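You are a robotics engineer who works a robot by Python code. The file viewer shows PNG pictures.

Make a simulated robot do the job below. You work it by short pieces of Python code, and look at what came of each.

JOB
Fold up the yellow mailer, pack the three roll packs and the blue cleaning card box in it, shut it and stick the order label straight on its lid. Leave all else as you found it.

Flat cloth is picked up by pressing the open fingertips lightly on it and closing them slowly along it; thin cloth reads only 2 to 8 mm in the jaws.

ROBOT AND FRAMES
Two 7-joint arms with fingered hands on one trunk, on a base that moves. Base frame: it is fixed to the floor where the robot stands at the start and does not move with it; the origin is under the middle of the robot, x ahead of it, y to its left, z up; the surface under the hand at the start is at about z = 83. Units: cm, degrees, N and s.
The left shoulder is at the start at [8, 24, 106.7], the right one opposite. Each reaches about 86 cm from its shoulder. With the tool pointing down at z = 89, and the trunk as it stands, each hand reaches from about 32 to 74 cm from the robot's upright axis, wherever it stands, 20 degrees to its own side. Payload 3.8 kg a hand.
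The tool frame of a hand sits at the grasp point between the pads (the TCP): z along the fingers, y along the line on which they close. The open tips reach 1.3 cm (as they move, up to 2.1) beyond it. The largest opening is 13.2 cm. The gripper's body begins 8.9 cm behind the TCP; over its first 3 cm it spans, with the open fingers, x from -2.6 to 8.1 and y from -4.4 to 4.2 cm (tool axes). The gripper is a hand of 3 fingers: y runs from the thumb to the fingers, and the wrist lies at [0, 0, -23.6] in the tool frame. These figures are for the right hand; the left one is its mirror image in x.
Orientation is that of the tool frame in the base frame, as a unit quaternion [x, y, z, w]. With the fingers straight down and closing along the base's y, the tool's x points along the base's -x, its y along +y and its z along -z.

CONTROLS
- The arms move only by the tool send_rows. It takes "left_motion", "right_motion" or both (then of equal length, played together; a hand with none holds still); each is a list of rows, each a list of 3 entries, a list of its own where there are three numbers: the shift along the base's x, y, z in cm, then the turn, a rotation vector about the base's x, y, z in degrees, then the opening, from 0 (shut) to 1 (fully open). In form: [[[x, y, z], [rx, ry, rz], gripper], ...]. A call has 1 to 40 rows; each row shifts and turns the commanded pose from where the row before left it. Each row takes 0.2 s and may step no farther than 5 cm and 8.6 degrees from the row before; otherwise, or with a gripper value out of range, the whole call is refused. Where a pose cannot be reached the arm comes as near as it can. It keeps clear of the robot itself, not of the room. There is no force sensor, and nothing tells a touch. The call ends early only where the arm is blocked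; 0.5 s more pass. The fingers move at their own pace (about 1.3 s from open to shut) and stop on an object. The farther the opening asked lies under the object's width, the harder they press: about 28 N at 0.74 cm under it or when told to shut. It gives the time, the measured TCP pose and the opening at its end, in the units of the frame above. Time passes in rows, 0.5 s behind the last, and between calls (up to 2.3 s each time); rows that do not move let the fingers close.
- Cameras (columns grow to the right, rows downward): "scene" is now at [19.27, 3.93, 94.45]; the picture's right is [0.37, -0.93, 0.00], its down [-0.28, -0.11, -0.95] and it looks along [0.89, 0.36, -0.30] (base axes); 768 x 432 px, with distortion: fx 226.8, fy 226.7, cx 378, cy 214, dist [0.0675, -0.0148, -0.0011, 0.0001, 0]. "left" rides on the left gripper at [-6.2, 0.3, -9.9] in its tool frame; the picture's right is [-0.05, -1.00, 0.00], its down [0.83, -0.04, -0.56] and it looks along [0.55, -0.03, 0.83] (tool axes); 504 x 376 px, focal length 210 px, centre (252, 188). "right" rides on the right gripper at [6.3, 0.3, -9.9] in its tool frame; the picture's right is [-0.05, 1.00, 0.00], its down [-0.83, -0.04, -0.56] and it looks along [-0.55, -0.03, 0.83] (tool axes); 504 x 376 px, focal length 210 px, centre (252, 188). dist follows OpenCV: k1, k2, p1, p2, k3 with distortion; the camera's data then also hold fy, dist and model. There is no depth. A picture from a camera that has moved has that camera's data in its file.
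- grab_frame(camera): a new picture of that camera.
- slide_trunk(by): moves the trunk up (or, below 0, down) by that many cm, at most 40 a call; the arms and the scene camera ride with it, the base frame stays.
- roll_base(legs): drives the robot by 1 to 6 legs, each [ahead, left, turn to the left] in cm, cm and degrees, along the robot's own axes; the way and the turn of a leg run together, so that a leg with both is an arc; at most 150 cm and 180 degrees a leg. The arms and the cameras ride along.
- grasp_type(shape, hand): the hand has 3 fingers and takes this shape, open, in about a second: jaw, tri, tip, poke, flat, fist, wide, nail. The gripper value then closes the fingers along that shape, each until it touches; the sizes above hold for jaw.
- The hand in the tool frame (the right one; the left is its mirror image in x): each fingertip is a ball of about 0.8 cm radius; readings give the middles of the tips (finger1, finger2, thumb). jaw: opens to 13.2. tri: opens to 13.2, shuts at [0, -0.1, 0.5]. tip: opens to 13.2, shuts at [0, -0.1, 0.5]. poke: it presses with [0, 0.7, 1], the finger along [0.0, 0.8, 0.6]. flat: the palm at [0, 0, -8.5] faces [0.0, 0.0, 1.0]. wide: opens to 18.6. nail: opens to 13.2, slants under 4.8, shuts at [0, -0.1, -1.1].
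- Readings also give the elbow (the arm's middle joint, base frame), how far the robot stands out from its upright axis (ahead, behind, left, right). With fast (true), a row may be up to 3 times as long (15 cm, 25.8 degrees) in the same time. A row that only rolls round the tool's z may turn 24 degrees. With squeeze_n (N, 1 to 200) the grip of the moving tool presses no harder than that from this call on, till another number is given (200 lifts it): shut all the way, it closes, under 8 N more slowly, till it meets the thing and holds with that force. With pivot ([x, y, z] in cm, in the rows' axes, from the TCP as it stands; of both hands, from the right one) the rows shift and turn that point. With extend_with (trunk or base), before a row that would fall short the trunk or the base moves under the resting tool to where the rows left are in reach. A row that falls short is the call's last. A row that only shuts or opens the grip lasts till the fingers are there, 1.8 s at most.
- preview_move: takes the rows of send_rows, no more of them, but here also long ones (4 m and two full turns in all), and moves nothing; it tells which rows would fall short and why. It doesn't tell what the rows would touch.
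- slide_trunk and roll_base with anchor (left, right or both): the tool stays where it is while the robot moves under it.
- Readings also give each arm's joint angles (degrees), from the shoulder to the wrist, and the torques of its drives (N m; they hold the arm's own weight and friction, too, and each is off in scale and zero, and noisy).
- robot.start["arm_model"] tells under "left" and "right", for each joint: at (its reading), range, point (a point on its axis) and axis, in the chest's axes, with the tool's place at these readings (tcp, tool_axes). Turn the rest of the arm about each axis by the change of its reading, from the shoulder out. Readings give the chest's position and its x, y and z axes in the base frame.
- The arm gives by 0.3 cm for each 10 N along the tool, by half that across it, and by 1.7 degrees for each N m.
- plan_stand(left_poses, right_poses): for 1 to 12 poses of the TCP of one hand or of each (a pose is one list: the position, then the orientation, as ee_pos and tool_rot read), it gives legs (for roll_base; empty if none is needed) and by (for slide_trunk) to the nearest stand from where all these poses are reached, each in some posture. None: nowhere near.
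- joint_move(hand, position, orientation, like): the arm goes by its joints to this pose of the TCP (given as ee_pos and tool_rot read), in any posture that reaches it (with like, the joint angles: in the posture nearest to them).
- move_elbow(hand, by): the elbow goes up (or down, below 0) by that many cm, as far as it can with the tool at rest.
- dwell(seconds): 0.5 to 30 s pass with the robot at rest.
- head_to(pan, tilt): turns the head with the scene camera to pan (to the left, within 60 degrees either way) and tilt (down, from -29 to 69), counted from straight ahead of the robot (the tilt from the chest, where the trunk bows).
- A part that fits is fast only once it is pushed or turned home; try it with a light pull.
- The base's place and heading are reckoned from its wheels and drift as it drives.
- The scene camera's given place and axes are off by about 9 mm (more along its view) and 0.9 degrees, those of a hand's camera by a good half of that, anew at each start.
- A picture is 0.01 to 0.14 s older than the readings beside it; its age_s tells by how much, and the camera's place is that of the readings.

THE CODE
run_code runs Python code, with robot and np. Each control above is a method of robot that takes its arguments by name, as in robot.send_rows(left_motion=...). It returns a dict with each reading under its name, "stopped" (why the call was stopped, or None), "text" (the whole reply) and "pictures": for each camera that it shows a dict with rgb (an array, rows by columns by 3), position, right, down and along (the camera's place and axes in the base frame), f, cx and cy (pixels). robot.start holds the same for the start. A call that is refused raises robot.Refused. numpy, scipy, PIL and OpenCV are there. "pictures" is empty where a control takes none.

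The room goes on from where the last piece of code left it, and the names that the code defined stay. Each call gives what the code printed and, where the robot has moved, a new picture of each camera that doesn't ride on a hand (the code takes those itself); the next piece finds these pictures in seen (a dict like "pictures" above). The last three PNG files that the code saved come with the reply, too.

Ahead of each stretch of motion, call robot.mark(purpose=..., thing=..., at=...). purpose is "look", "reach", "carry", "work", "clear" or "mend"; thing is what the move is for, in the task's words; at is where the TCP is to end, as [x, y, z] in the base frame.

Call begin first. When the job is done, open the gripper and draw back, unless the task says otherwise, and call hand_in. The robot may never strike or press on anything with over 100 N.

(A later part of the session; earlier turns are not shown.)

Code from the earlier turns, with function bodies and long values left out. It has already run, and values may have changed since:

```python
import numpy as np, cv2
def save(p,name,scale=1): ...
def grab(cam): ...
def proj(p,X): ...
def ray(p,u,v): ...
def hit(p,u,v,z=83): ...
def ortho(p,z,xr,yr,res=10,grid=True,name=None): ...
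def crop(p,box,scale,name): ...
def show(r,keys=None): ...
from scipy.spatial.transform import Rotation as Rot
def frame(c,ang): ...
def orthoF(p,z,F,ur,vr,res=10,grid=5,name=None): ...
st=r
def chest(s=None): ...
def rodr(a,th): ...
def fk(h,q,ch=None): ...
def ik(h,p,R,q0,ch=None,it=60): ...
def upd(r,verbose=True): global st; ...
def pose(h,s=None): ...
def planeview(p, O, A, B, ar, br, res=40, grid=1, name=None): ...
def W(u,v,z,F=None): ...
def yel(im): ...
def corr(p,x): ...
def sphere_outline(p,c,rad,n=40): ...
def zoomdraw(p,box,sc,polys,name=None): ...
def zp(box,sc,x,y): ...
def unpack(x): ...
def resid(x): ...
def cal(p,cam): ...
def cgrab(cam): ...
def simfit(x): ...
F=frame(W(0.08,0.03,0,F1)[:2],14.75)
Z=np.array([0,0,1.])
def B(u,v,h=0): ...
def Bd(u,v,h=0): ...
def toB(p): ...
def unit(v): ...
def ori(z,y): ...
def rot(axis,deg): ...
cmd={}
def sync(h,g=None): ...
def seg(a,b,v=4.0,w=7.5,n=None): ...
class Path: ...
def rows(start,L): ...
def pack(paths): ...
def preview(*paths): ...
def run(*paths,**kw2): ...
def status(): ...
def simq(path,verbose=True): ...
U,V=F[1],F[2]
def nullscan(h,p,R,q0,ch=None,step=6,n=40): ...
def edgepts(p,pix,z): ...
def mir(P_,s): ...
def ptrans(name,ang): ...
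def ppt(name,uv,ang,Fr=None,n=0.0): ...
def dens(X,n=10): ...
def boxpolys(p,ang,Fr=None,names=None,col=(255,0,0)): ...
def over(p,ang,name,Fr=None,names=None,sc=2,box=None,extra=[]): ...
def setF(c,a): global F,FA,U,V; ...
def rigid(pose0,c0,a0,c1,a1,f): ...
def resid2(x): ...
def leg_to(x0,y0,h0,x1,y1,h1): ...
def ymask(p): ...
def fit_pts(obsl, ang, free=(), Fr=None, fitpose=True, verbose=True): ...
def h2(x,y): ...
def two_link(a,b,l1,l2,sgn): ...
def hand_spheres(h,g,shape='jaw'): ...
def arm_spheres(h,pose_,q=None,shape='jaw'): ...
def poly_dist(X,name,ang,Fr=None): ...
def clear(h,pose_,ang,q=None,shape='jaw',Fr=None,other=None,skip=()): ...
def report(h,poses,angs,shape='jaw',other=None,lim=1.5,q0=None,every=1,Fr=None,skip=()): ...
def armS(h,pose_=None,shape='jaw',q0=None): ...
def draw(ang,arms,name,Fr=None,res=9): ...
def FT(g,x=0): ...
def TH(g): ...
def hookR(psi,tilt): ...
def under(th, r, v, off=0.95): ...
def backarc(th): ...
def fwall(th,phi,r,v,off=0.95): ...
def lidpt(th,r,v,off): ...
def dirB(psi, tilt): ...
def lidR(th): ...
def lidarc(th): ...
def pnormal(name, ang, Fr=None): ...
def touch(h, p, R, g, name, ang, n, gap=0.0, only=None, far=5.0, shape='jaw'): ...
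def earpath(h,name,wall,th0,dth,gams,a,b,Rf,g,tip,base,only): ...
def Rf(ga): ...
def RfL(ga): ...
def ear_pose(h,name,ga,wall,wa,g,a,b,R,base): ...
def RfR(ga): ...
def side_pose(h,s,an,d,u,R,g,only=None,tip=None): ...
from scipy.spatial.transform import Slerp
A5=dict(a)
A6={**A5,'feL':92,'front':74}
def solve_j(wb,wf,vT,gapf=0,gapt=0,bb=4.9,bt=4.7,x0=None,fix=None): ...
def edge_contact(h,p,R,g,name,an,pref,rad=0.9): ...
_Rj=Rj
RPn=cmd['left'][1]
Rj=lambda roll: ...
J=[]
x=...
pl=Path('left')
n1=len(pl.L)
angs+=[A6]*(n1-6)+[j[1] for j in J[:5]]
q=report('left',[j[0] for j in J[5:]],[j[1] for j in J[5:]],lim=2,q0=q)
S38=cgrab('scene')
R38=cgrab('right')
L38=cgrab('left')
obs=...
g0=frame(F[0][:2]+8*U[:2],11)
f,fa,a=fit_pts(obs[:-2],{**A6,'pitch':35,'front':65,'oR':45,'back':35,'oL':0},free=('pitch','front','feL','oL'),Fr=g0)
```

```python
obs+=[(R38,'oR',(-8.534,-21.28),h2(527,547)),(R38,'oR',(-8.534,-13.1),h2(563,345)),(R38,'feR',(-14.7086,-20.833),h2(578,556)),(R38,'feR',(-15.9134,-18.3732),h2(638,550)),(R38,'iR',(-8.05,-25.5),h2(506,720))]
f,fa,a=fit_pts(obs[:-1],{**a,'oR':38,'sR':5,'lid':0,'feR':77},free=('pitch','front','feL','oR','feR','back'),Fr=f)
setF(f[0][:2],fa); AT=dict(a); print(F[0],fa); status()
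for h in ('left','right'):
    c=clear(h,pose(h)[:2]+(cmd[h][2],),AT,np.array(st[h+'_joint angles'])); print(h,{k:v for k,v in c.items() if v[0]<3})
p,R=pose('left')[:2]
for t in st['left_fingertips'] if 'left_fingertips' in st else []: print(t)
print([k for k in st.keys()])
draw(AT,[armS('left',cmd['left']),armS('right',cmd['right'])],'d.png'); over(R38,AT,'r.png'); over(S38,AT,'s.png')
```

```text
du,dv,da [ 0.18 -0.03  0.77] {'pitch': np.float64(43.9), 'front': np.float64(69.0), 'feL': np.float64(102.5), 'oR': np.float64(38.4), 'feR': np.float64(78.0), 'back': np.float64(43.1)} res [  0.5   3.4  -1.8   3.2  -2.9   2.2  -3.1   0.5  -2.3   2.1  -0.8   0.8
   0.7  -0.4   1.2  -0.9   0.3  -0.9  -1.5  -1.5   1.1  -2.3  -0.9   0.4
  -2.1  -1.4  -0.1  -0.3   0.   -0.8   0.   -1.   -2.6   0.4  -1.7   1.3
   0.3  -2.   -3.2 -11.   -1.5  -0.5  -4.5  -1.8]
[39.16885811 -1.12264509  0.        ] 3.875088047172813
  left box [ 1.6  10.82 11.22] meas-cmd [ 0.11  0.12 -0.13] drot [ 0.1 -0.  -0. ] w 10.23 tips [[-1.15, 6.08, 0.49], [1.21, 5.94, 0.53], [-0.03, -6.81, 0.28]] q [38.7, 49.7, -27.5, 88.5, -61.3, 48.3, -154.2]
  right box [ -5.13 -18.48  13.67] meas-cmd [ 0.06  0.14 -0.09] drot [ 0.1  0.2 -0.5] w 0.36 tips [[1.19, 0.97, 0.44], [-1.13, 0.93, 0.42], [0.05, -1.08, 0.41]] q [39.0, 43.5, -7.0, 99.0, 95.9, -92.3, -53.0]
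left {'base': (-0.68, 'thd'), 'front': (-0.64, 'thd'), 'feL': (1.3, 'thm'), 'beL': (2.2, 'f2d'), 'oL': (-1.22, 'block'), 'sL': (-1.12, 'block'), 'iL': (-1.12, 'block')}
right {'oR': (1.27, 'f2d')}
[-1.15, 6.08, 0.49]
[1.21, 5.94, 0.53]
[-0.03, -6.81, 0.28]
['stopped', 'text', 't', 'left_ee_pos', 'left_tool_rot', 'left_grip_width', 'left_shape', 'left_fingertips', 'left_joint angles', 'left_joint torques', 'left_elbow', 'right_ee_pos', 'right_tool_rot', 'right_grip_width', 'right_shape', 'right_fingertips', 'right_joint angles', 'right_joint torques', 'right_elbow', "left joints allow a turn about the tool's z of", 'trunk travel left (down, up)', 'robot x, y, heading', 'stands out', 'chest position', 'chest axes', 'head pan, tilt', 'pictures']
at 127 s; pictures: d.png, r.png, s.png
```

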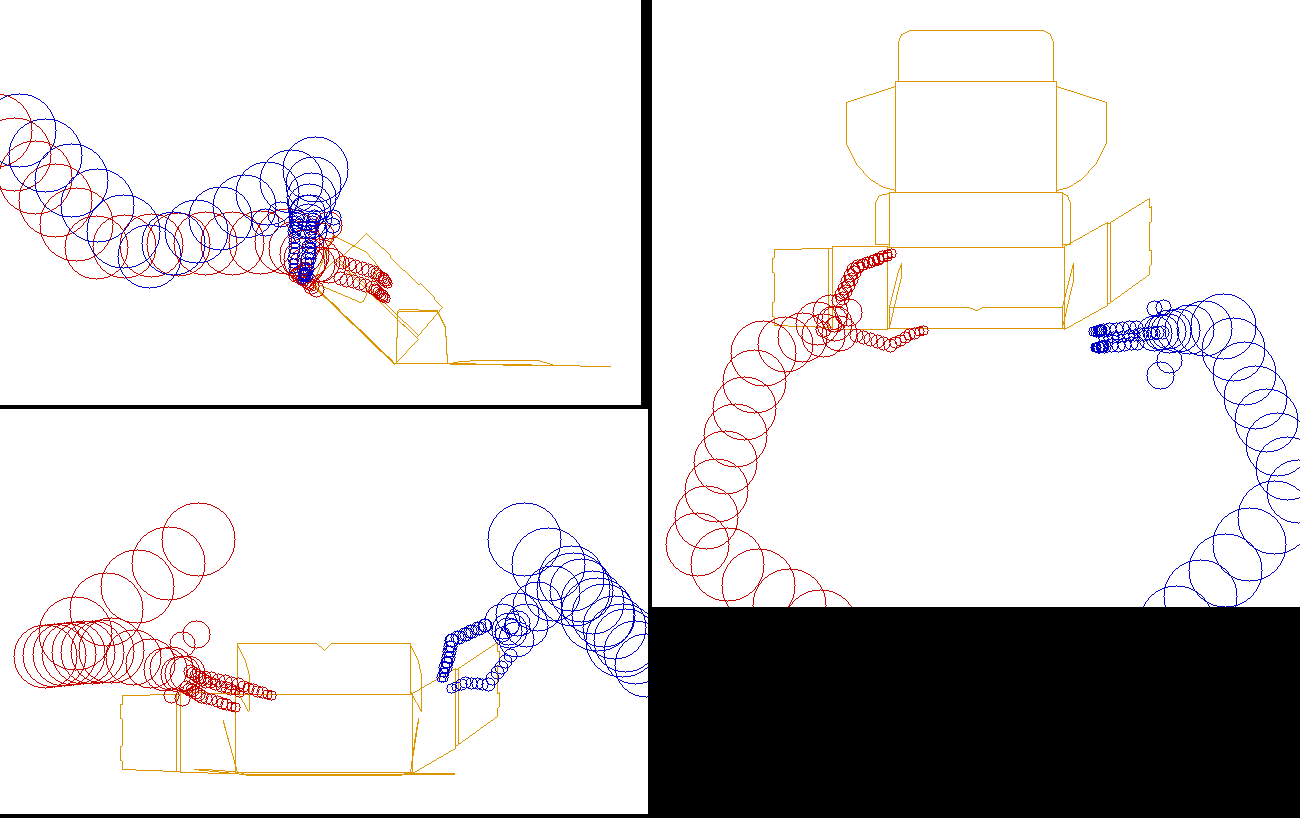

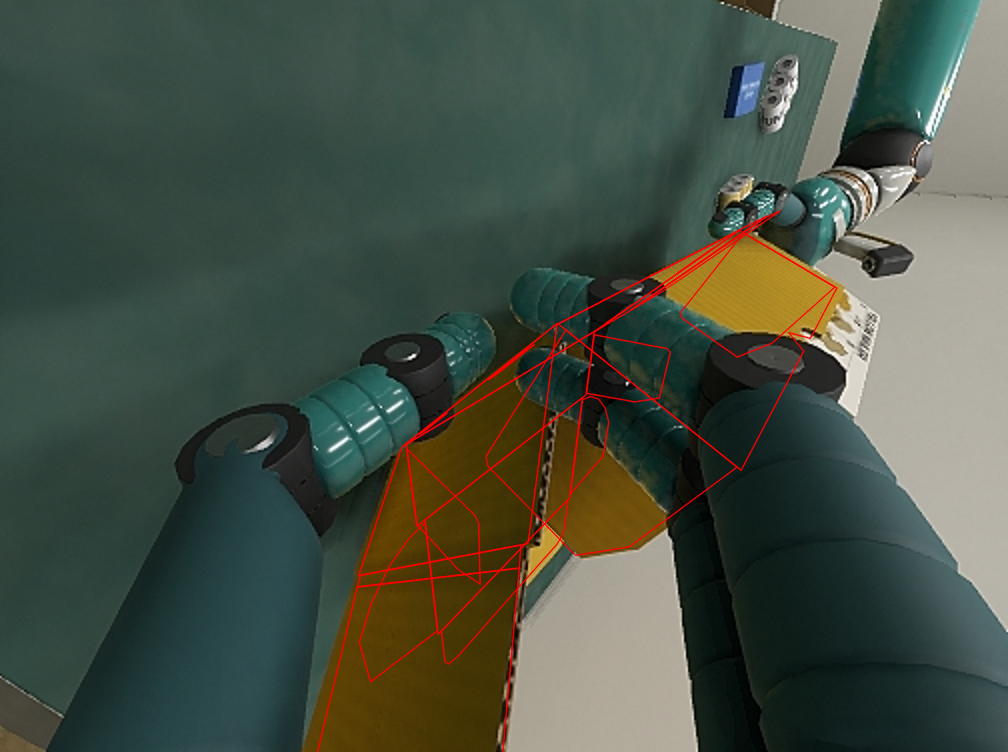

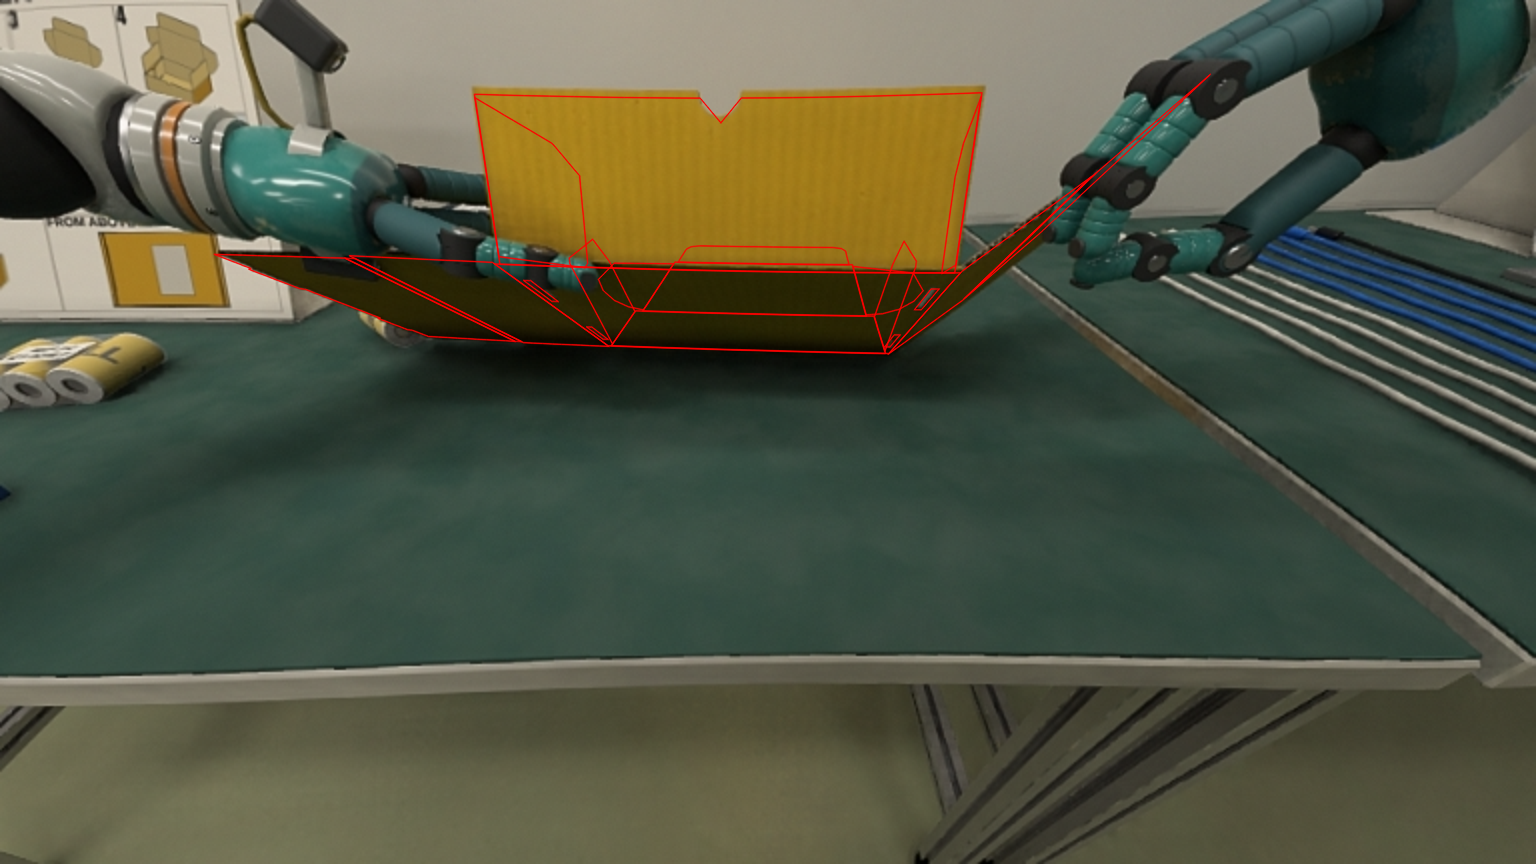

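```python
def panel_pose(an,Fr,u,d,lean,g,s=-1):
    nm='iR' if s<0 else 'iL'
    P=ppt(nm,[(u,s*(13.1022+d)),(u+1,s*(13.1022+d)),(u,s*(14.1022+d))],an,Fr); eu=P[1]-P[0]; ed=P[2]-P[0]
    z=np.sin(np.radians(lean))*eu-np.cos(np.radians(lean))*ed; n=np.cross(eu,ed)*s   # n: inner side
    R=ori(z,n); return (P[0]-0.4*z,R,g)
AT['sR']=5; AT['iR']=0
pre=panel_pose(AT,F,-11.5,14.3,35,0.3); grip=panel_pose(AT,F,-2.5,14.0,35,0.3)
print(toB(pre[0]).round(1),toB(grip[0]).round(1),(grip[1].T@np.array([U,V,Z]).T).round(2))
pr=Path('right'); pr.curve([B(-6.5,-21.5,17),B(-3,-24,20),pre[0]],pre[1],0.3,v=3.0)
pl=Path('left'); pl.by(Bd(-1.2,0.5,0.6),n=1); pl.curve([B(-1,14,14),B(-1.5,21,16.5)],Rj(10.6),0.8,v=3.0)
n=max(len(pl.L),len(pr.L)); pl.wait(n-len(pl.L)); pr.wait(n-len(pr.L))
report('left',pl.L,AT,lim=1.5); q=report('right',pr.L,AT,lim=1.5)
FT2=frame(np.array([34.2,-1.6]),8.5)
def recov(t):
    Fr=frame(F[0][:2]*(1-t)+FT2[0][:2]*t,FA*(1-t)+8.5*t); tt=min(1,t/0.8)
    an={**AT,'pitch':43.9*(1-tt),'oR':38.4+(86-38.4)*t,'sR':5+5*t,'back':43-5*t,'feR':78+10*t,'beR':71+15*t}
    return panel_pose(an,Fr,-2.5,14.0,35,0),an,Fr
for t in np.linspace(0,1,6):
    ps,an,Fr=recov(t); q,e=ik('right',ps[0],ps[1],q); c=clear('right',ps,an,q,Fr=Fr,skip=('iR',)); c2=clear('left',pl.L[-1],an,None,Fr=Fr)
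    print(toB(ps[0]).round(1),q.round(0),round(e,2),{k:v for k,v in c.items() if v[0]<2},{k:v for k,v in c2.items() if v[0]<2.5})
```

```text
[  0.5 -24.2  21. ] [  6.8 -24.   14.6] [[-0.86  0.42  0.28]
 [ 0.5   0.69  0.52]
 [ 0.02  0.6  -0.8 ]]
0 [ 0.3 11.2 12. ] q [37, 52, -27, 93, -61, 47, -152]  {'base': (0.52, 'thd'), 'front': (0.46, 'thd'), 'feL': (1.12, 'f1d'), 'oL': (-0.75, 'block'), 'sL': (-0.58, 'block'), 'iL': (-0.48, 'block')}
1 [-0.5 13.5 13.3] q [36, 54, -23, 92, -58, 52, -158]  {'sL': (1.36, 'block'), 'iL': (0.43, 'block')}
2 [-0.9 15.9 14.5] q [36, 55, -20, 90, -55, 58, -163]  {}
3 [-1.3 18.4 15.5] q [36, 56, -18, 86, -53, 64, -169]  {}
4 [-1.5 21.  16.5] q [35, 48, -4, 82, -63, 78, -169]  {}
0 [ -5.5 -20.2  15.5] q [39, 47, -5, 102, 97, -94, -44]  {}
1 [ -4.8 -21.7  17.3] q [41, 49, -5, 102, 97, -95, -35]  {}
2 [ -3.5 -22.9  18.8] q [45, 51, -6, 100, 97, -97, -28]  {}
3 [ -1.7 -23.8  20.1] q [49, 53, -8, 96, 96, -99, -22]  {}
4 [  0.5 -24.2  21. ] q [55, 53, -11, 91, 94, -100, -16]  {}
[  6.8 -24.   14.6] [ 59.  46. -16.  72.  87. -96. -31.] 0.0 {} {}
[  4.4 -22.1  15.5] [ 56.  49. -19.  88.  81. -94. -30.] 0.01 {} {}
[  1.4 -20.1  15.9] [ 55.  51. -22. 105.  73. -93. -27.] 0.0 {} {}
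[ -2.1 -18.   15.5] [ 55.  52. -29. 121.  61. -95. -20.] 0.0 {} {}
[ -5.7 -15.8  14.3] [  58.   49.  -42.  134.   43. -103.  -12.] 0.0 {} {}
[ -6.7 -13.3  14.5] [  69.   43.  -54.  131.   43. -112.   -9.] 0.0 {} {}
at 127 s; pictures: none, as the robot has not moved
```

```python
LEAN=42
pre=panel_pose(AT,F,-11.3,14.2,LEAN,0.3)
pr=Path('right'); pr.curve([B(-6.5,-21.5,17),B(-3,-24,20),pre[0]],pre[1],0.3,v=3.0)
pl=Path('left'); pl.by(Bd(-1.5,0.3,0.6),n=1); pl.curve([B(-1.5,13,14),B(-2,19.5,16.5)],None,0.8,v=3.0)
n=max(len(pl.L),len(pr.L)); pl.wait(n-len(pl.L)); pr.wait(n-len(pr.L))
report('right',pr.L,AT,lim=1.5)
robot.mark(purpose='mend',thing='tipped yellow mailer: reach for its right side panel',at=pre[0].tolist())
run(pl,pr)
S39=cgrab('scene'); R39=cgrab('right'); L39=cgrab('left')
over(S39,AT,'s.png'); over(R39,AT,'r.png'); over(L39,AT,'l.png')
```

```text
0 [ -5.5 -19.9  15.2] q [39, 46, -5, 103, 96, -93, -45]  {}
1 [ -5.1 -21.2  16.7] q [40, 49, -4, 105, 95, -93, -37]  {}
2 [ -4.3 -22.3  18.1] q [42, 51, -4, 105, 94, -94, -30]  {}
3 [ -3.  -23.2  19.2] q [45, 53, -5, 103, 93, -95, -23]  {}
4 [ -1.3 -23.8  20.2] q [49, 54, -7, 101, 91, -96, -18]  {}
5 [  0.5 -24.1  20.8] q [53, 54, -10, 98, 89, -98, -12]  {}
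t 128.7 rows 6 stopped: None
  left box [-1.94 19.72 16.43] meas-cmd [ 0.06  0.22 -0.07] drot [ 0.   0.2 -0. ] w 10.51 tips [[-1.15, 6.08, 0.49], [1.21, 5.94, 0.53], [0.01, -6.1, 0.39]] q [31.9, 61.2, -17.4, 92.2, -51.6, 56.2, -155.8]
  right box [  0.5  -23.86  20.48] meas-cmd [-0.03  0.25 -0.31] drot [-0.2  0.1 -0.1] w 3.84 tips [[1.24, 2.82, 0.5], [-1.14, 2.79, 0.66], [-0.03, -2.89, 0.52]] q [53.0, 53.3, -10.8, 97.7, 88.1, -97.5, -12.1]
at 129 s; pictures: scene, s.png, r.png, l.png
```

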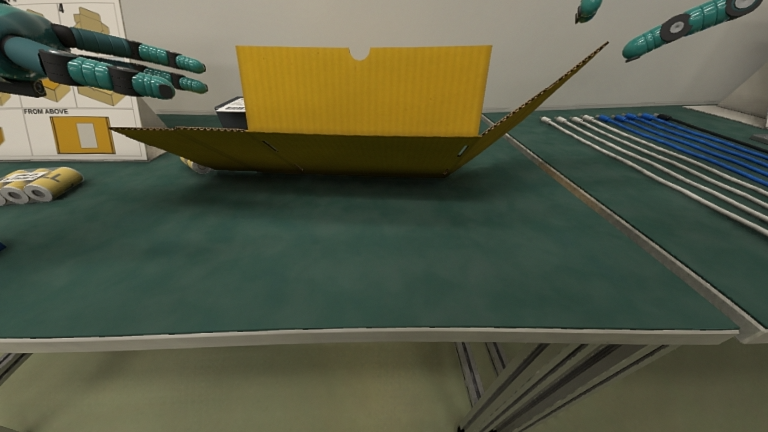

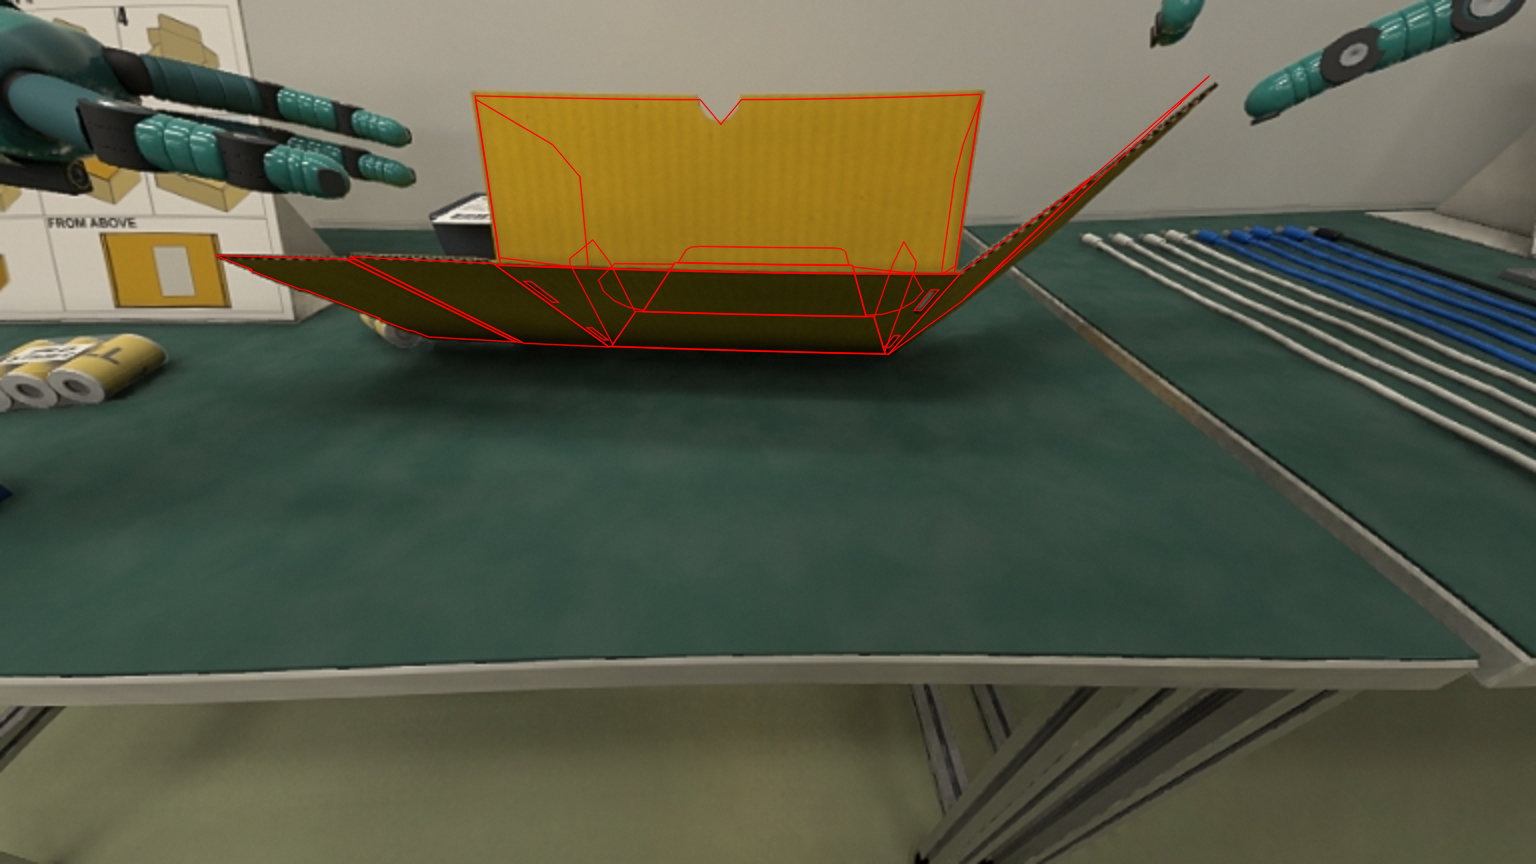

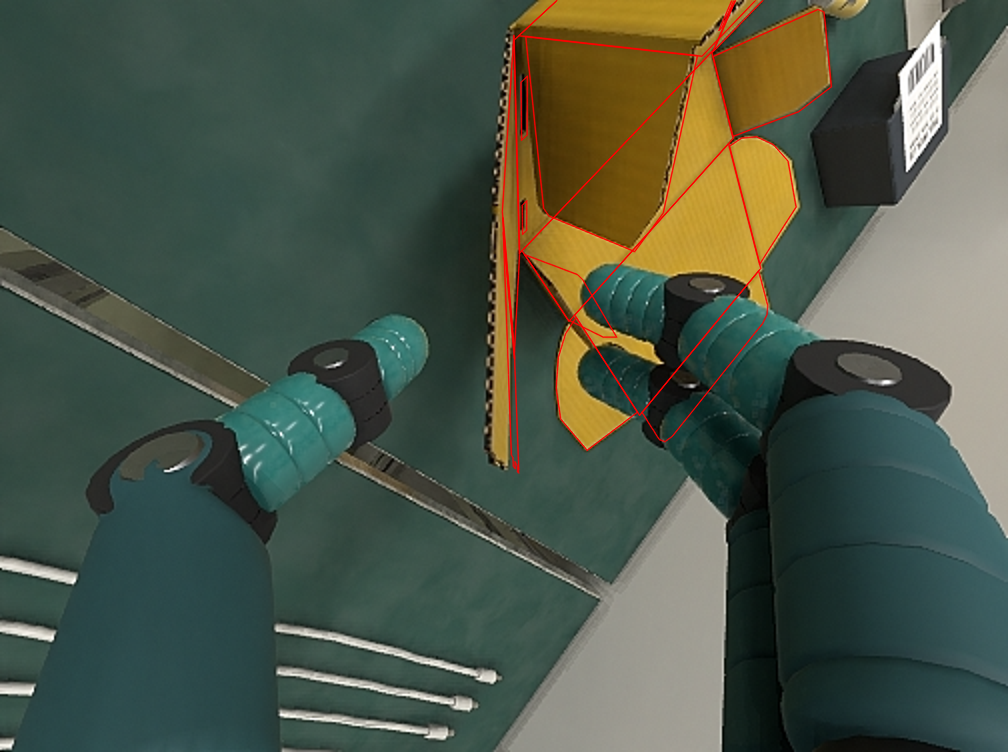

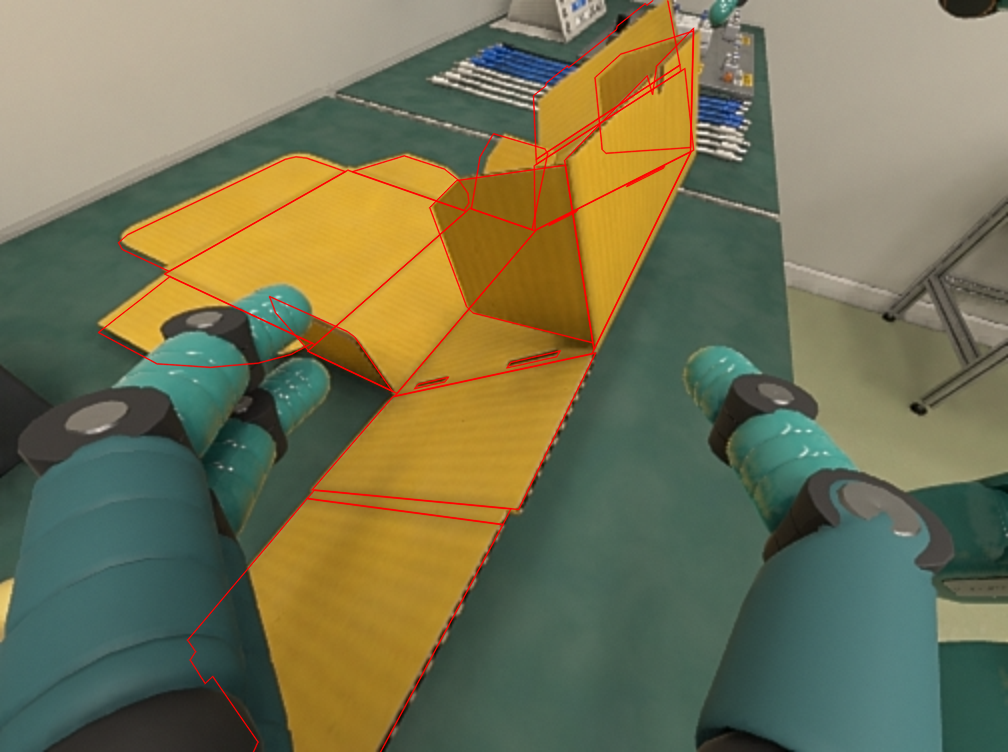

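```python
AT['sR']=2.5
def recov(t):
    Fr=frame(F[0][:2]*(1-t)+FT2[0][:2]*t,FA*(1-t)+8.5*t); tt=min(1,t/0.8)
    an={**AT,'pitch':43.9*(1-tt),'oR':38.4+(86-38.4)*t,'sR':2.5+7.5*t,'back':43-5*t,'feR':78+10*t,'beR':71+15*t}
    return panel_pose(an,Fr,-2.5,14.0,LEAN,0),an,Fr
g0=recov(0)[0]
pr=Path('right'); pr.to(g0[0],g0[1],0.25,v=3.2); pr.to(g=0.1,n=1); pr.to(g=0,n=4)
for t in np.linspace(0,1,13)[1:]: pr.to(*recov(t)[0],n=1)
preview(pr)
robot.mark(purpose='mend',thing='tipped yellow mailer: set it flat again by its right side panel',at=pr.L[-1][0].tolist())
run(pr,squeeze_n=22)
_,A7,_=recov(1)
S40=cgrab('scene'); R40=cgrab('right'); L40=cgrab('left')
over(S40,A7,'s.png',Fr=FT2); over(R40,A7,'r.png',Fr=FT2); over(L40,A7,'l.png',Fr=FT2)
```

```text
20 rows: every row is in reach
right fingertips at the last pose, as now bent (base frame): [[32.4, -12.2, 95.9], [34.2, -11.8, 97.4], [34.1, -17.6, 97.3]]
t 134.6 rows 20 stopped: None
  left box [-1.92 19.68 16.4 ] meas-cmd [ 0.08  0.18 -0.1 ] drot [-0.   0.2  0.1] w 10.51 tips [[-1.15, 6.08, 0.49], [1.21, 5.94, 0.53], [0.01, -6.1, 0.39]] q [31.9, 61.0, -17.5, 92.0, -51.6, 56.3, -155.9]
  right box [ -6.51 -13.32  14.41] meas-cmd [ 0.18  0.04 -0.05] drot [ 0.3 -0.  -0.1] w 0.71 tips [[1.2, 0.95, 0.4], [-1.18, 0.62, 0.28], [-0.05, -0.66, 0.09]] q [64.7, 41.4, -54.8, 134.2, 31.3, -112.6, -10.2]
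at 135 s; pictures: scene, s.png, r.png, l.png
```

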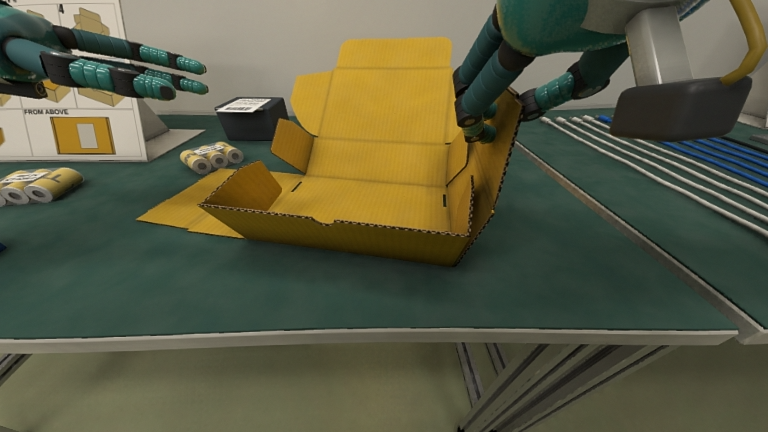

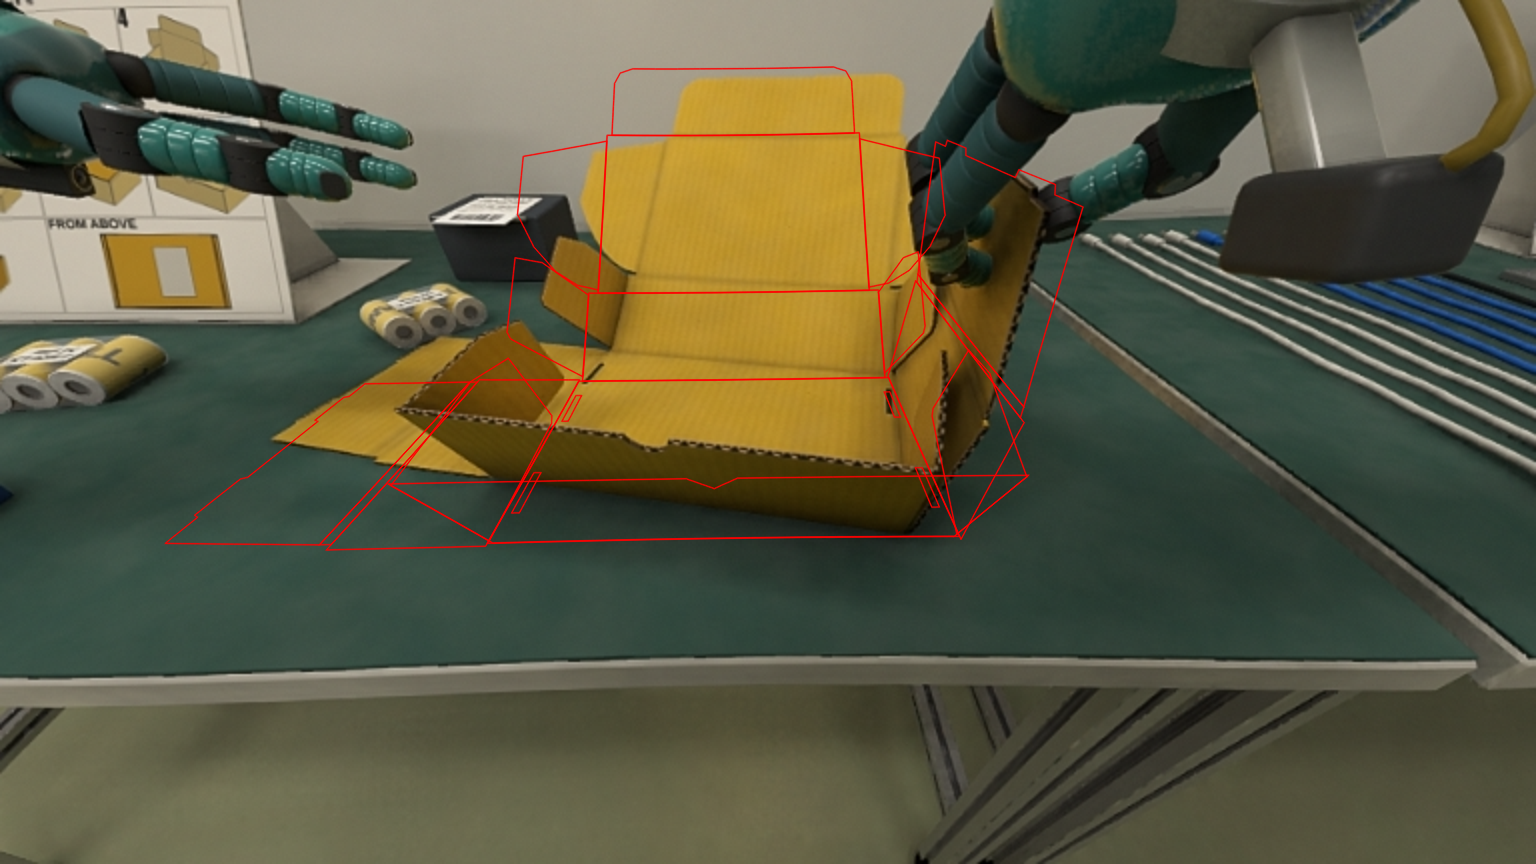

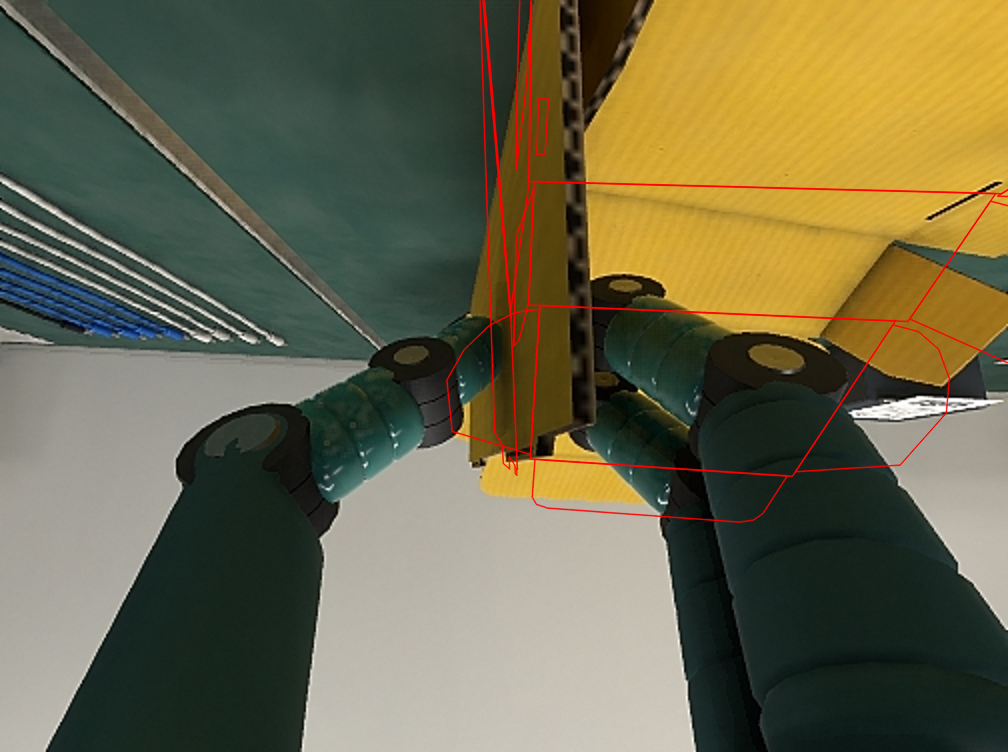

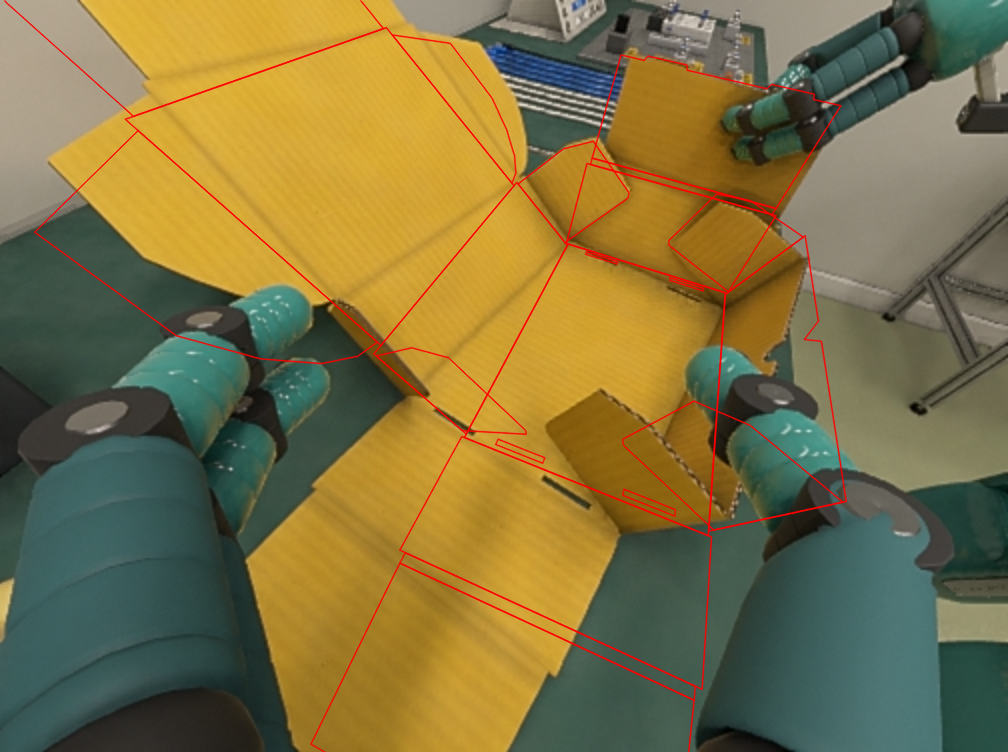

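```python
obs=[(S40,'iL',(-7.88,29.87),h2(272,438)),(S40,'iL',(7.88,29.87),h2(437,338)),(S40,'front',(-16.4656,12.8),h2(397,409)),(S40,'front',(-16.4656,-12.8),h2(938,470)),(S40,'front',(-8.33,-12.9),h2(910,531)),
 (S40,'lid',(32.881,11.9978),h2(670,138)),(S40,'beL',(14.7086,20.833),h2(558,237)),(S40,'beL',(8.85,20.72),h2(543,299)),(S40,'feL',(-14.7086,20.833),h2(521,321)),(S40,'feR',(-14.7086,-20.833),h2(945,351)),
 (S40,'oR',(-8.534,-21.28),h2(987,424)),(S40,'iR',(-7.88,-29.87),h2(1042,207)),
 (L40,'base',(-6.17,12.47),h2(590,506)),(L40,'base',(-2.76,12.47),h2(543,478)),(L40,'base',(2.76,12.47),h2(473,432)),(L40,'oL',(-8.534,21.28),h2(557,676)),(L40,'oL',(8.534,21.28),h2(313,486)),
 (L40,'feL',(-14.7086,20.833),h2(601,390)),(L40,'iR',(7.88,-29.87),h2(622,57)),(L40,'iR',(-7.88,-29.87),h2(840,107)),(L40,'front',(-16.4656,-12.8),h2(807,258)),(L40,'wL',(29.8188,19.2768),h2(48,161)),
 (R40,'iR',(-7.88,-29.87),h2(584,425)),(R40,'iR',(7.88,-29.87),h2(476,465)),(R40,'base',(8.33,13.0),h2(893,242))]
g0=frame(np.array([36.9,-0.8]),-3)
f,fa,a=fit_pts(obs,{**A7,'pitch':0},free=('back','front','feL','feR','oR','sR','beL'),Fr=g0)
setF(f[0][:2],fa); A7=dict(a); print(F[0],fa); status()
over(S40,a,'s.png'); over(L40,a,'l.png')
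```

```text
du,dv,da [-0.16  0.38  0.17] {'back': np.float64(35.7), 'front': np.float64(67.6), 'feL': np.float64(103.5), 'feR': np.float64(84.7), 'oR': np.float64(77.4), 'sR': np.float64(16.7), 'beL': np.float64(73.5)} res [-2.2  0.6  0.7 -1.1  0.1 -0.5  2.2  1.4 -2.5  0.2 -0.9 -0.1  0.5 -1.7
 -0.8  0.  -0.4 -1.9  0.1 -0.8 -0.2  1.3  1.3  2.7 -0.5 -0.7 -0.2 -1.2
  0.5  0.2 -0.1 -2.3 -0.2 -0.9 -0.  -3.2  3.  -2.6 -0.   2.8 -1.4 -1.2
 -2.6  0.6  0.3  0.5  0.2 -1.1  3.1  0.5]
[36.75975517 -0.41488884  0.        ] -2.8296089671407874
  left box [-1.77 18.73 16.4 ] meas-cmd [ 0.06  0.19 -0.1 ] drot [-0.   0.2  0.1] w 10.51 tips [[-1.15, 6.08, 0.49], [1.21, 5.94, 0.53], [0.01, -6.1, 0.39]] q [31.9, 61.0, -17.5, 92.0, -51.6, 56.3, -155.9]
  right box [ -2.47 -14.57  14.41] meas-cmd [ 0.18  0.06 -0.05] drot [ 0.3 -0.  -0.1] w 0.71 tips [[1.2, 0.95, 0.4], [-1.18, 0.62, 0.28], [-0.05, -0.66, 0.09]] q [64.7, 41.4, -54.8, 134.2, 31.3, -112.6, -10.2]
at 135 s; pictures: s.png, l.png
```

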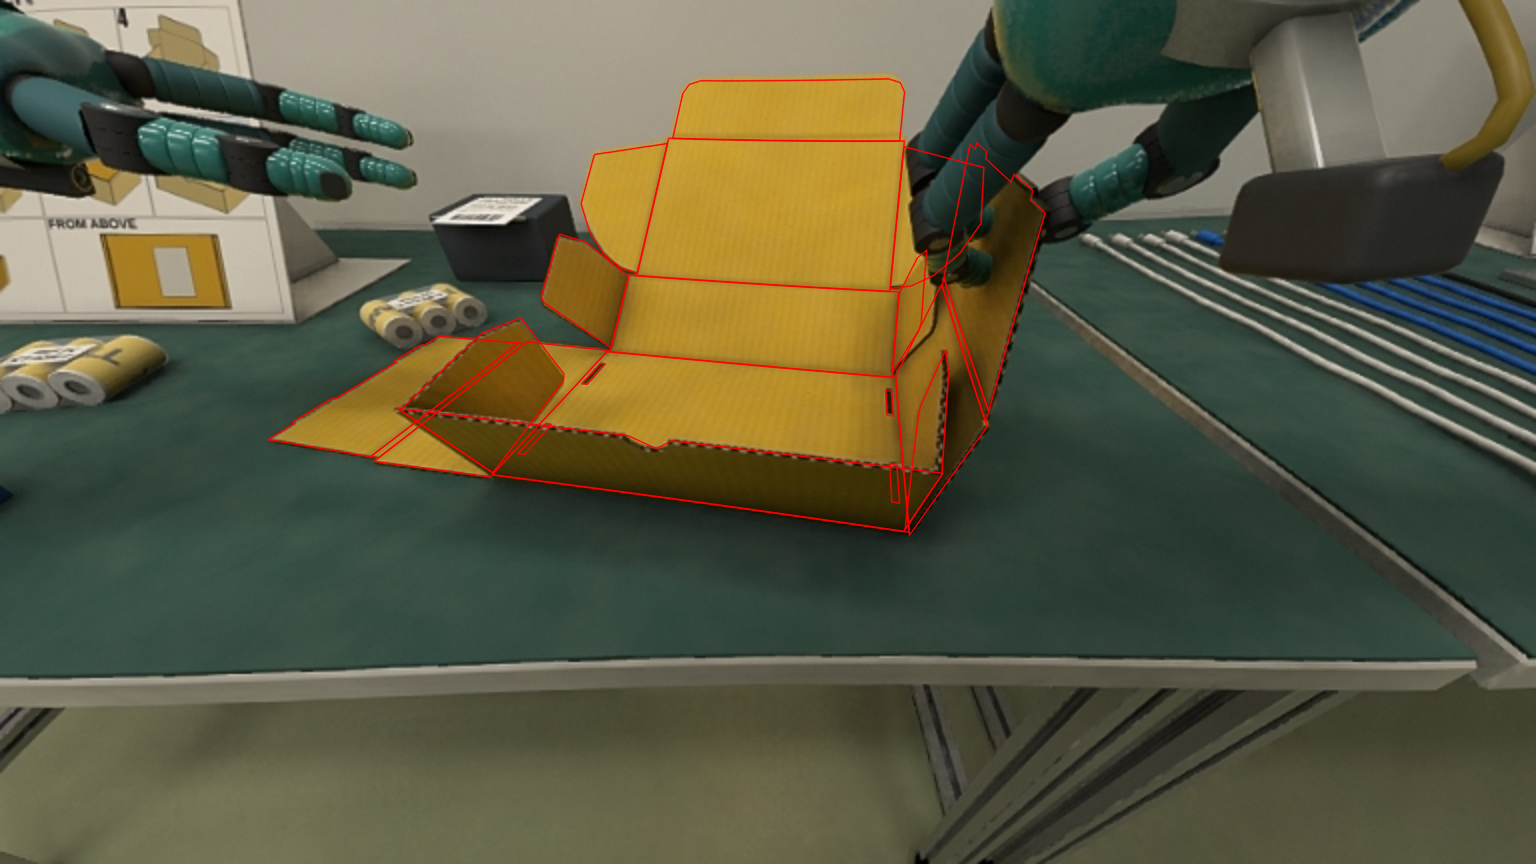

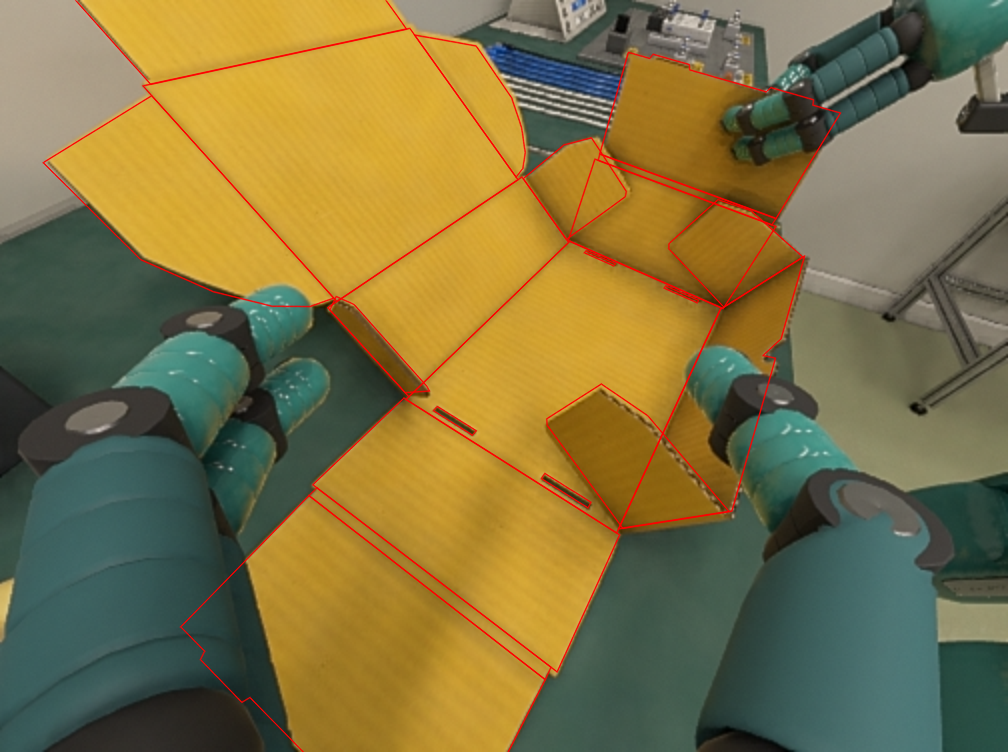

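```python
def chest_at(x,y,hd,dz=0):
    cp,cR=chest(); x0,y0,h0=st['robot x, y, heading']; Rz=rot(Z,hd-h0)
    return np.array([x,y,dz])+Rz@(cp-np.array([x0,y0,0])),Rz@cR
def track(h,poses,ch,q=None,p0=None):
    q=np.array(st[h+'_joint angles']) if q is None else q; p0=p0 or cmd[h]; out=[]
    q,e=ik(h,p0[0],p0[1],q,ch,it=150)
    for ps in poses:
        s=Slerp([0,1],Rot.from_matrix([p0[1],ps[1]]))
        for t in np.linspace(0,1,6)[1:]: q,e=ik(h,p0[0]*(1-t)+ps[0]*t,s(t).as_matrix(),q,ch)
        out.append((q.round(0).astype(int).tolist(),round(float(e),1))); p0=ps
    return out
print([toB(fk(h,st[h+'_joint angles'])[2][1]).round(1) for h in ('left','right')])
for (ur,vr,dh) in ((-54,0,0),(-54,5,0),(-54,5,-6),(-52,9,-8)):
    c=B(ur,vr,0); ch=chest_at(c[0],c[1],FA+dh)
    print('--',ur,vr,dh,c[:2].round(1))
    for psi in (-78,-86):
        o=track('left',[(B(7.3,10.6,10),_Rj(-3,80,psi)),(B(0.5,10.6,8.8),_Rj(10.5,80,psi))],ch); print(' L',psi,o)
    o=track('right',[cmd['right'][:2],(B(-1.5,-13,16),ori(dirB(70,48),V+Z)),(B(-1,-9,10),ori(dirB(20,22),V)),(B(-1,-12.6,4),ori(dirB(0,20),V))],ch); print(' R',o)
```

```text
[array([-50.6,  11.7,  34.7]), array([-40.5, -35.4,  35.4])]
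-- -54 0 0 [-17.2   2.3]
 L -78 [([50, 18, 10, 54, -90, 83, -169], 0.2), ([33, 23, 0, 78, -83, 75, -169], 3.0)]
 L -86 [([53, 16, 17, 48, -97, 92, -169], 2.4), ([37, 12, 17, 72, -97, 95, -169], 5.2)]
 R [([62, 54, -50, 126, 38, -88, -29], 0.0), ([50, 55, -27, 101, 92, -66, -44], 0.0), ([71, 44, -53, 103, 60, -86, -24], 0.0), ([67, 44, -59, 101, 53, -86, -24], 0.0)]
-- -54 5 0 [-16.9   7.2]
 L -78 [([50, 24, -12, 56, -72, 68, -169], 0.0), ([35, 21, -5, 80, -84, 69, -169], 1.5)]
 L -86 [([54, 19, -2, 48, -83, 81, -169], 1.8), ([37, 19, -2, 73, -85, 79, -169], 4.0)]
 R [([58, 63, -46, 128, 41, -82, -32], 0.0), ([49, 62, -28, 98, 101, -64, -52], 0.0), ([69, 52, -54, 106, 63, -82, -28], 0.0), ([66, 52, -59, 103, 56, -81, -27], 0.0)]
-- -54 5 -6 [-16.9   7.2]
 L -78 [([45, 37, -21, 65, -58, 59, -169], 0.0), ([30, 18, 7, 85, -90, 75, -169], 0.3)]
 L -86 [([49, 19, 12, 54, -90, 87, -169], 0.4), ([32, 22, 3, 78, -84, 80, -169], 3.3)]
 R [([63, 55, -50, 122, 41, -81, -36], 0.0), ([56, 53, -31, 92, 98, -69, -54], 0.0), ([73, 44, -56, 100, 63, -82, -32], 0.0), ([70, 44, -61, 97, 56, -81, -31], 0.0)]
-- -52 9 -8 [-14.7  11.1]
 L -78 [([42, 40, -27, 76, -56, 49, -166], 0.0), ([28, 35, -15, 92, -73, 51, -169], 0.0)]
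 L -86 [([45, 34, -19, 65, -61, 65, -169], 0.0), ([31, 17, 6, 85, -90, 80, -169], 0.5)]
 R [([60, 61, -48, 125, 43, -77, -39], 0.0), ([55, 57, -33, 92, 104, -68, -59], 0.0), ([72, 49, -57, 104, 66, -79, -33], 0.0), ([69, 49, -62, 101, 58, -79, -33], 0.0)]
at 135 s; pictures: none, as the robot has not moved
```

```python
for (ur,vr,dh) in ((-52,5,0),(-52,9,0),(-51,9,-4),(-50,12,-4)):
    c=B(ur,vr,0); ch=chest_at(c[0],c[1],FA+dh)
    print('--',ur,vr,dh,c[:2].round(1))
    for psi,tl in ((-76,74),(-84,74),(-80,78)):
        o=track('left',[(B(7.3,10.6,10),_Rj(-3,tl,psi)),(B(0.5,10.6,8.8),_Rj(10.5,tl,psi))],ch); print(' L',psi,tl,o)
    o=track('right',[cmd['right'][:2],(B(-1.5,-13,16),ori(dirB(70,48),V+Z)),(B(-1,-9,10),ori(dirB(20,22),V)),(B(-1,-12.6,4),ori(dirB(0,20),V))],ch); print(' R',o)
```

```text
-- -52 5 0 [-14.9   7.1]
 L -76 74 [([50, 38, -33, 70, -60, 53, -162], 0.0), ([40, 43, -32, 89, -65, 46, -169], 0.0)]
 L -84 74 [([55, 33, -30, 58, -60, 66, -169], 0.0), ([38, 19, -2, 80, -90, 80, -169], 0.2)]
 L -80 78 [([51, 33, -27, 62, -59, 62, -169], 0.0), ([34, 17, 0, 83, -90, 77, -169], 0.3)]
 R [([56, 64, -46, 132, 41, -84, -30], 0.0), ([46, 65, -27, 103, 101, -63, -50], 0.0), ([68, 54, -53, 111, 63, -83, -25], 0.0), ([64, 53, -59, 108, 56, -83, -24], 0.0)]
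-- -52 9 0 [-14.7  11.1]
 L -76 74 [([53, 35, -37, 71, -61, 48, -160], 0.0), ([43, 41, -37, 89, -67, 41, -165], 0.0)]
 L -84 74 [([57, 32, -37, 59, -57, 60, -168], 0.0), ([41, 28, -20, 80, -78, 64, -169], 0.0)]
 L -80 78 [([53, 32, -34, 63, -56, 55, -169], 0.0), ([36, 23, -14, 83, -82, 64, -169], 0.0)]
 R [([52, 71, -43, 132, 44, -77, -33], 0.0), ([45, 70, -28, 100, 109, -61, -58], 0.0), ([66, 60, -54, 112, 66, -79, -28], 0.0), ([63, 59, -59, 109, 58, -79, -28], 0.0)]
-- -51 9 -4 [-13.7  11.1]
 L -76 74 [([47, 42, -36, 79, -61, 44, -157], 0.0), ([38, 46, -36, 96, -67, 37, -163], 0.0)]
 L -84 74 [([51, 39, -35, 69, -56, 56, -165], 0.0), ([38, 39, -27, 88, -69, 54, -169], 0.0)]
 L -80 78 [([47, 38, -32, 72, -56, 52, -166], 0.0), ([33, 35, -22, 90, -72, 52, -169], 0.0)]
 R [([55, 67, -45, 131, 43, -78, -35], 0.0), ([49, 65, -30, 99, 107, -64, -57], 0.0), ([69, 56, -55, 110, 66, -79, -29], 0.0), ([65, 55, -60, 107, 58, -79, -29], 0.0)]
-- -50 12 -4 [-12.6  14. ]
 L -76 74 [([50, 42, -42, 82, -60, 38, -155], 0.0), ([42, 47, -44, 98, -68, 30, -160], 0.0)]
 L -84 74 [([53, 39, -40, 72, -55, 50, -163], 0.0), ([42, 42, -38, 90, -63, 44, -169], 0.0)]
 L -80 78 [([48, 37, -36, 75, -56, 46, -164], 0.0), ([37, 39, -33, 92, -66, 42, -169], 0.0)]
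 R [([51, 73, -42, 132, 45, -73, -37], 0.0), ([47, 70, -31, 99, 113, -63, -62], 0.0), ([67, 61, -55, 113, 68, -77, -31], 0.0), ([64, 60, -60, 110, 59, -77, -31], 0.0)]
at 135 s; pictures: none, as the robot has not moved
```

```python
x0,y0,h0=st['robot x, y, heading']; leg=leg_to(x0,y0,h0,-13.7,11.1,-6.0); print(leg)
robot.mark(purpose='reach',thing='left ears of the yellow mailer: stand square to the box',at=cmd['left'][0].tolist())
r=robot.roll_base(legs=[leg],anchor='both'); upd(r,False); print(r['stopped'],r['robot x, y, heading']); status()
print([l for l in r['text'].split('\n') if not l.startswith(('t:','left_','right_','chest '))])
S41=cgrab('scene'); R41=cgrab('right'); L41=cgrab('left')
over(S41,A7,'s.png'); over(R41,A7,'r.png'); over(L41,A7,'l.png')
```

```text
[-1.16, 21.66, -14.4]
None [-13.29, 11.62, -6.5]
  left box [-1.82 18.92 16.39] meas-cmd [ 0.01  0.37 -0.11] drot [ 0.   0.1 -0.3] w 10.51 tips [[-1.15, 6.08, 0.49], [1.21, 5.94, 0.53], [0.01, -6.1, 0.39]] q [36.8, 71.8, -39.4, 120.2, -87.1, 15.4, -109.7]
  right box [ -2.76 -14.43  14.4 ] meas-cmd [-0.11  0.2  -0.06] drot [ 0.3 -0.2 -0.3] w 0.7 tips [[1.2, 0.95, 0.4], [-1.18, 0.62, 0.28], [-0.05, -0.66, 0.09]] q [53.9, 68.1, -43.5, 131.6, 43.1, -77.7, -34.5]
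['trunk travel left (down, up): [-47.4, 0.7]', 'robot x, y, heading: [-13.29, 11.62, -6.5]', 'stands out: [54.7, 28.0, 59.9, 56.9]', 'head pan, tilt: [0.0, 38.1]']
at 140 s; pictures: scene, s.png, r.png, l.png
```

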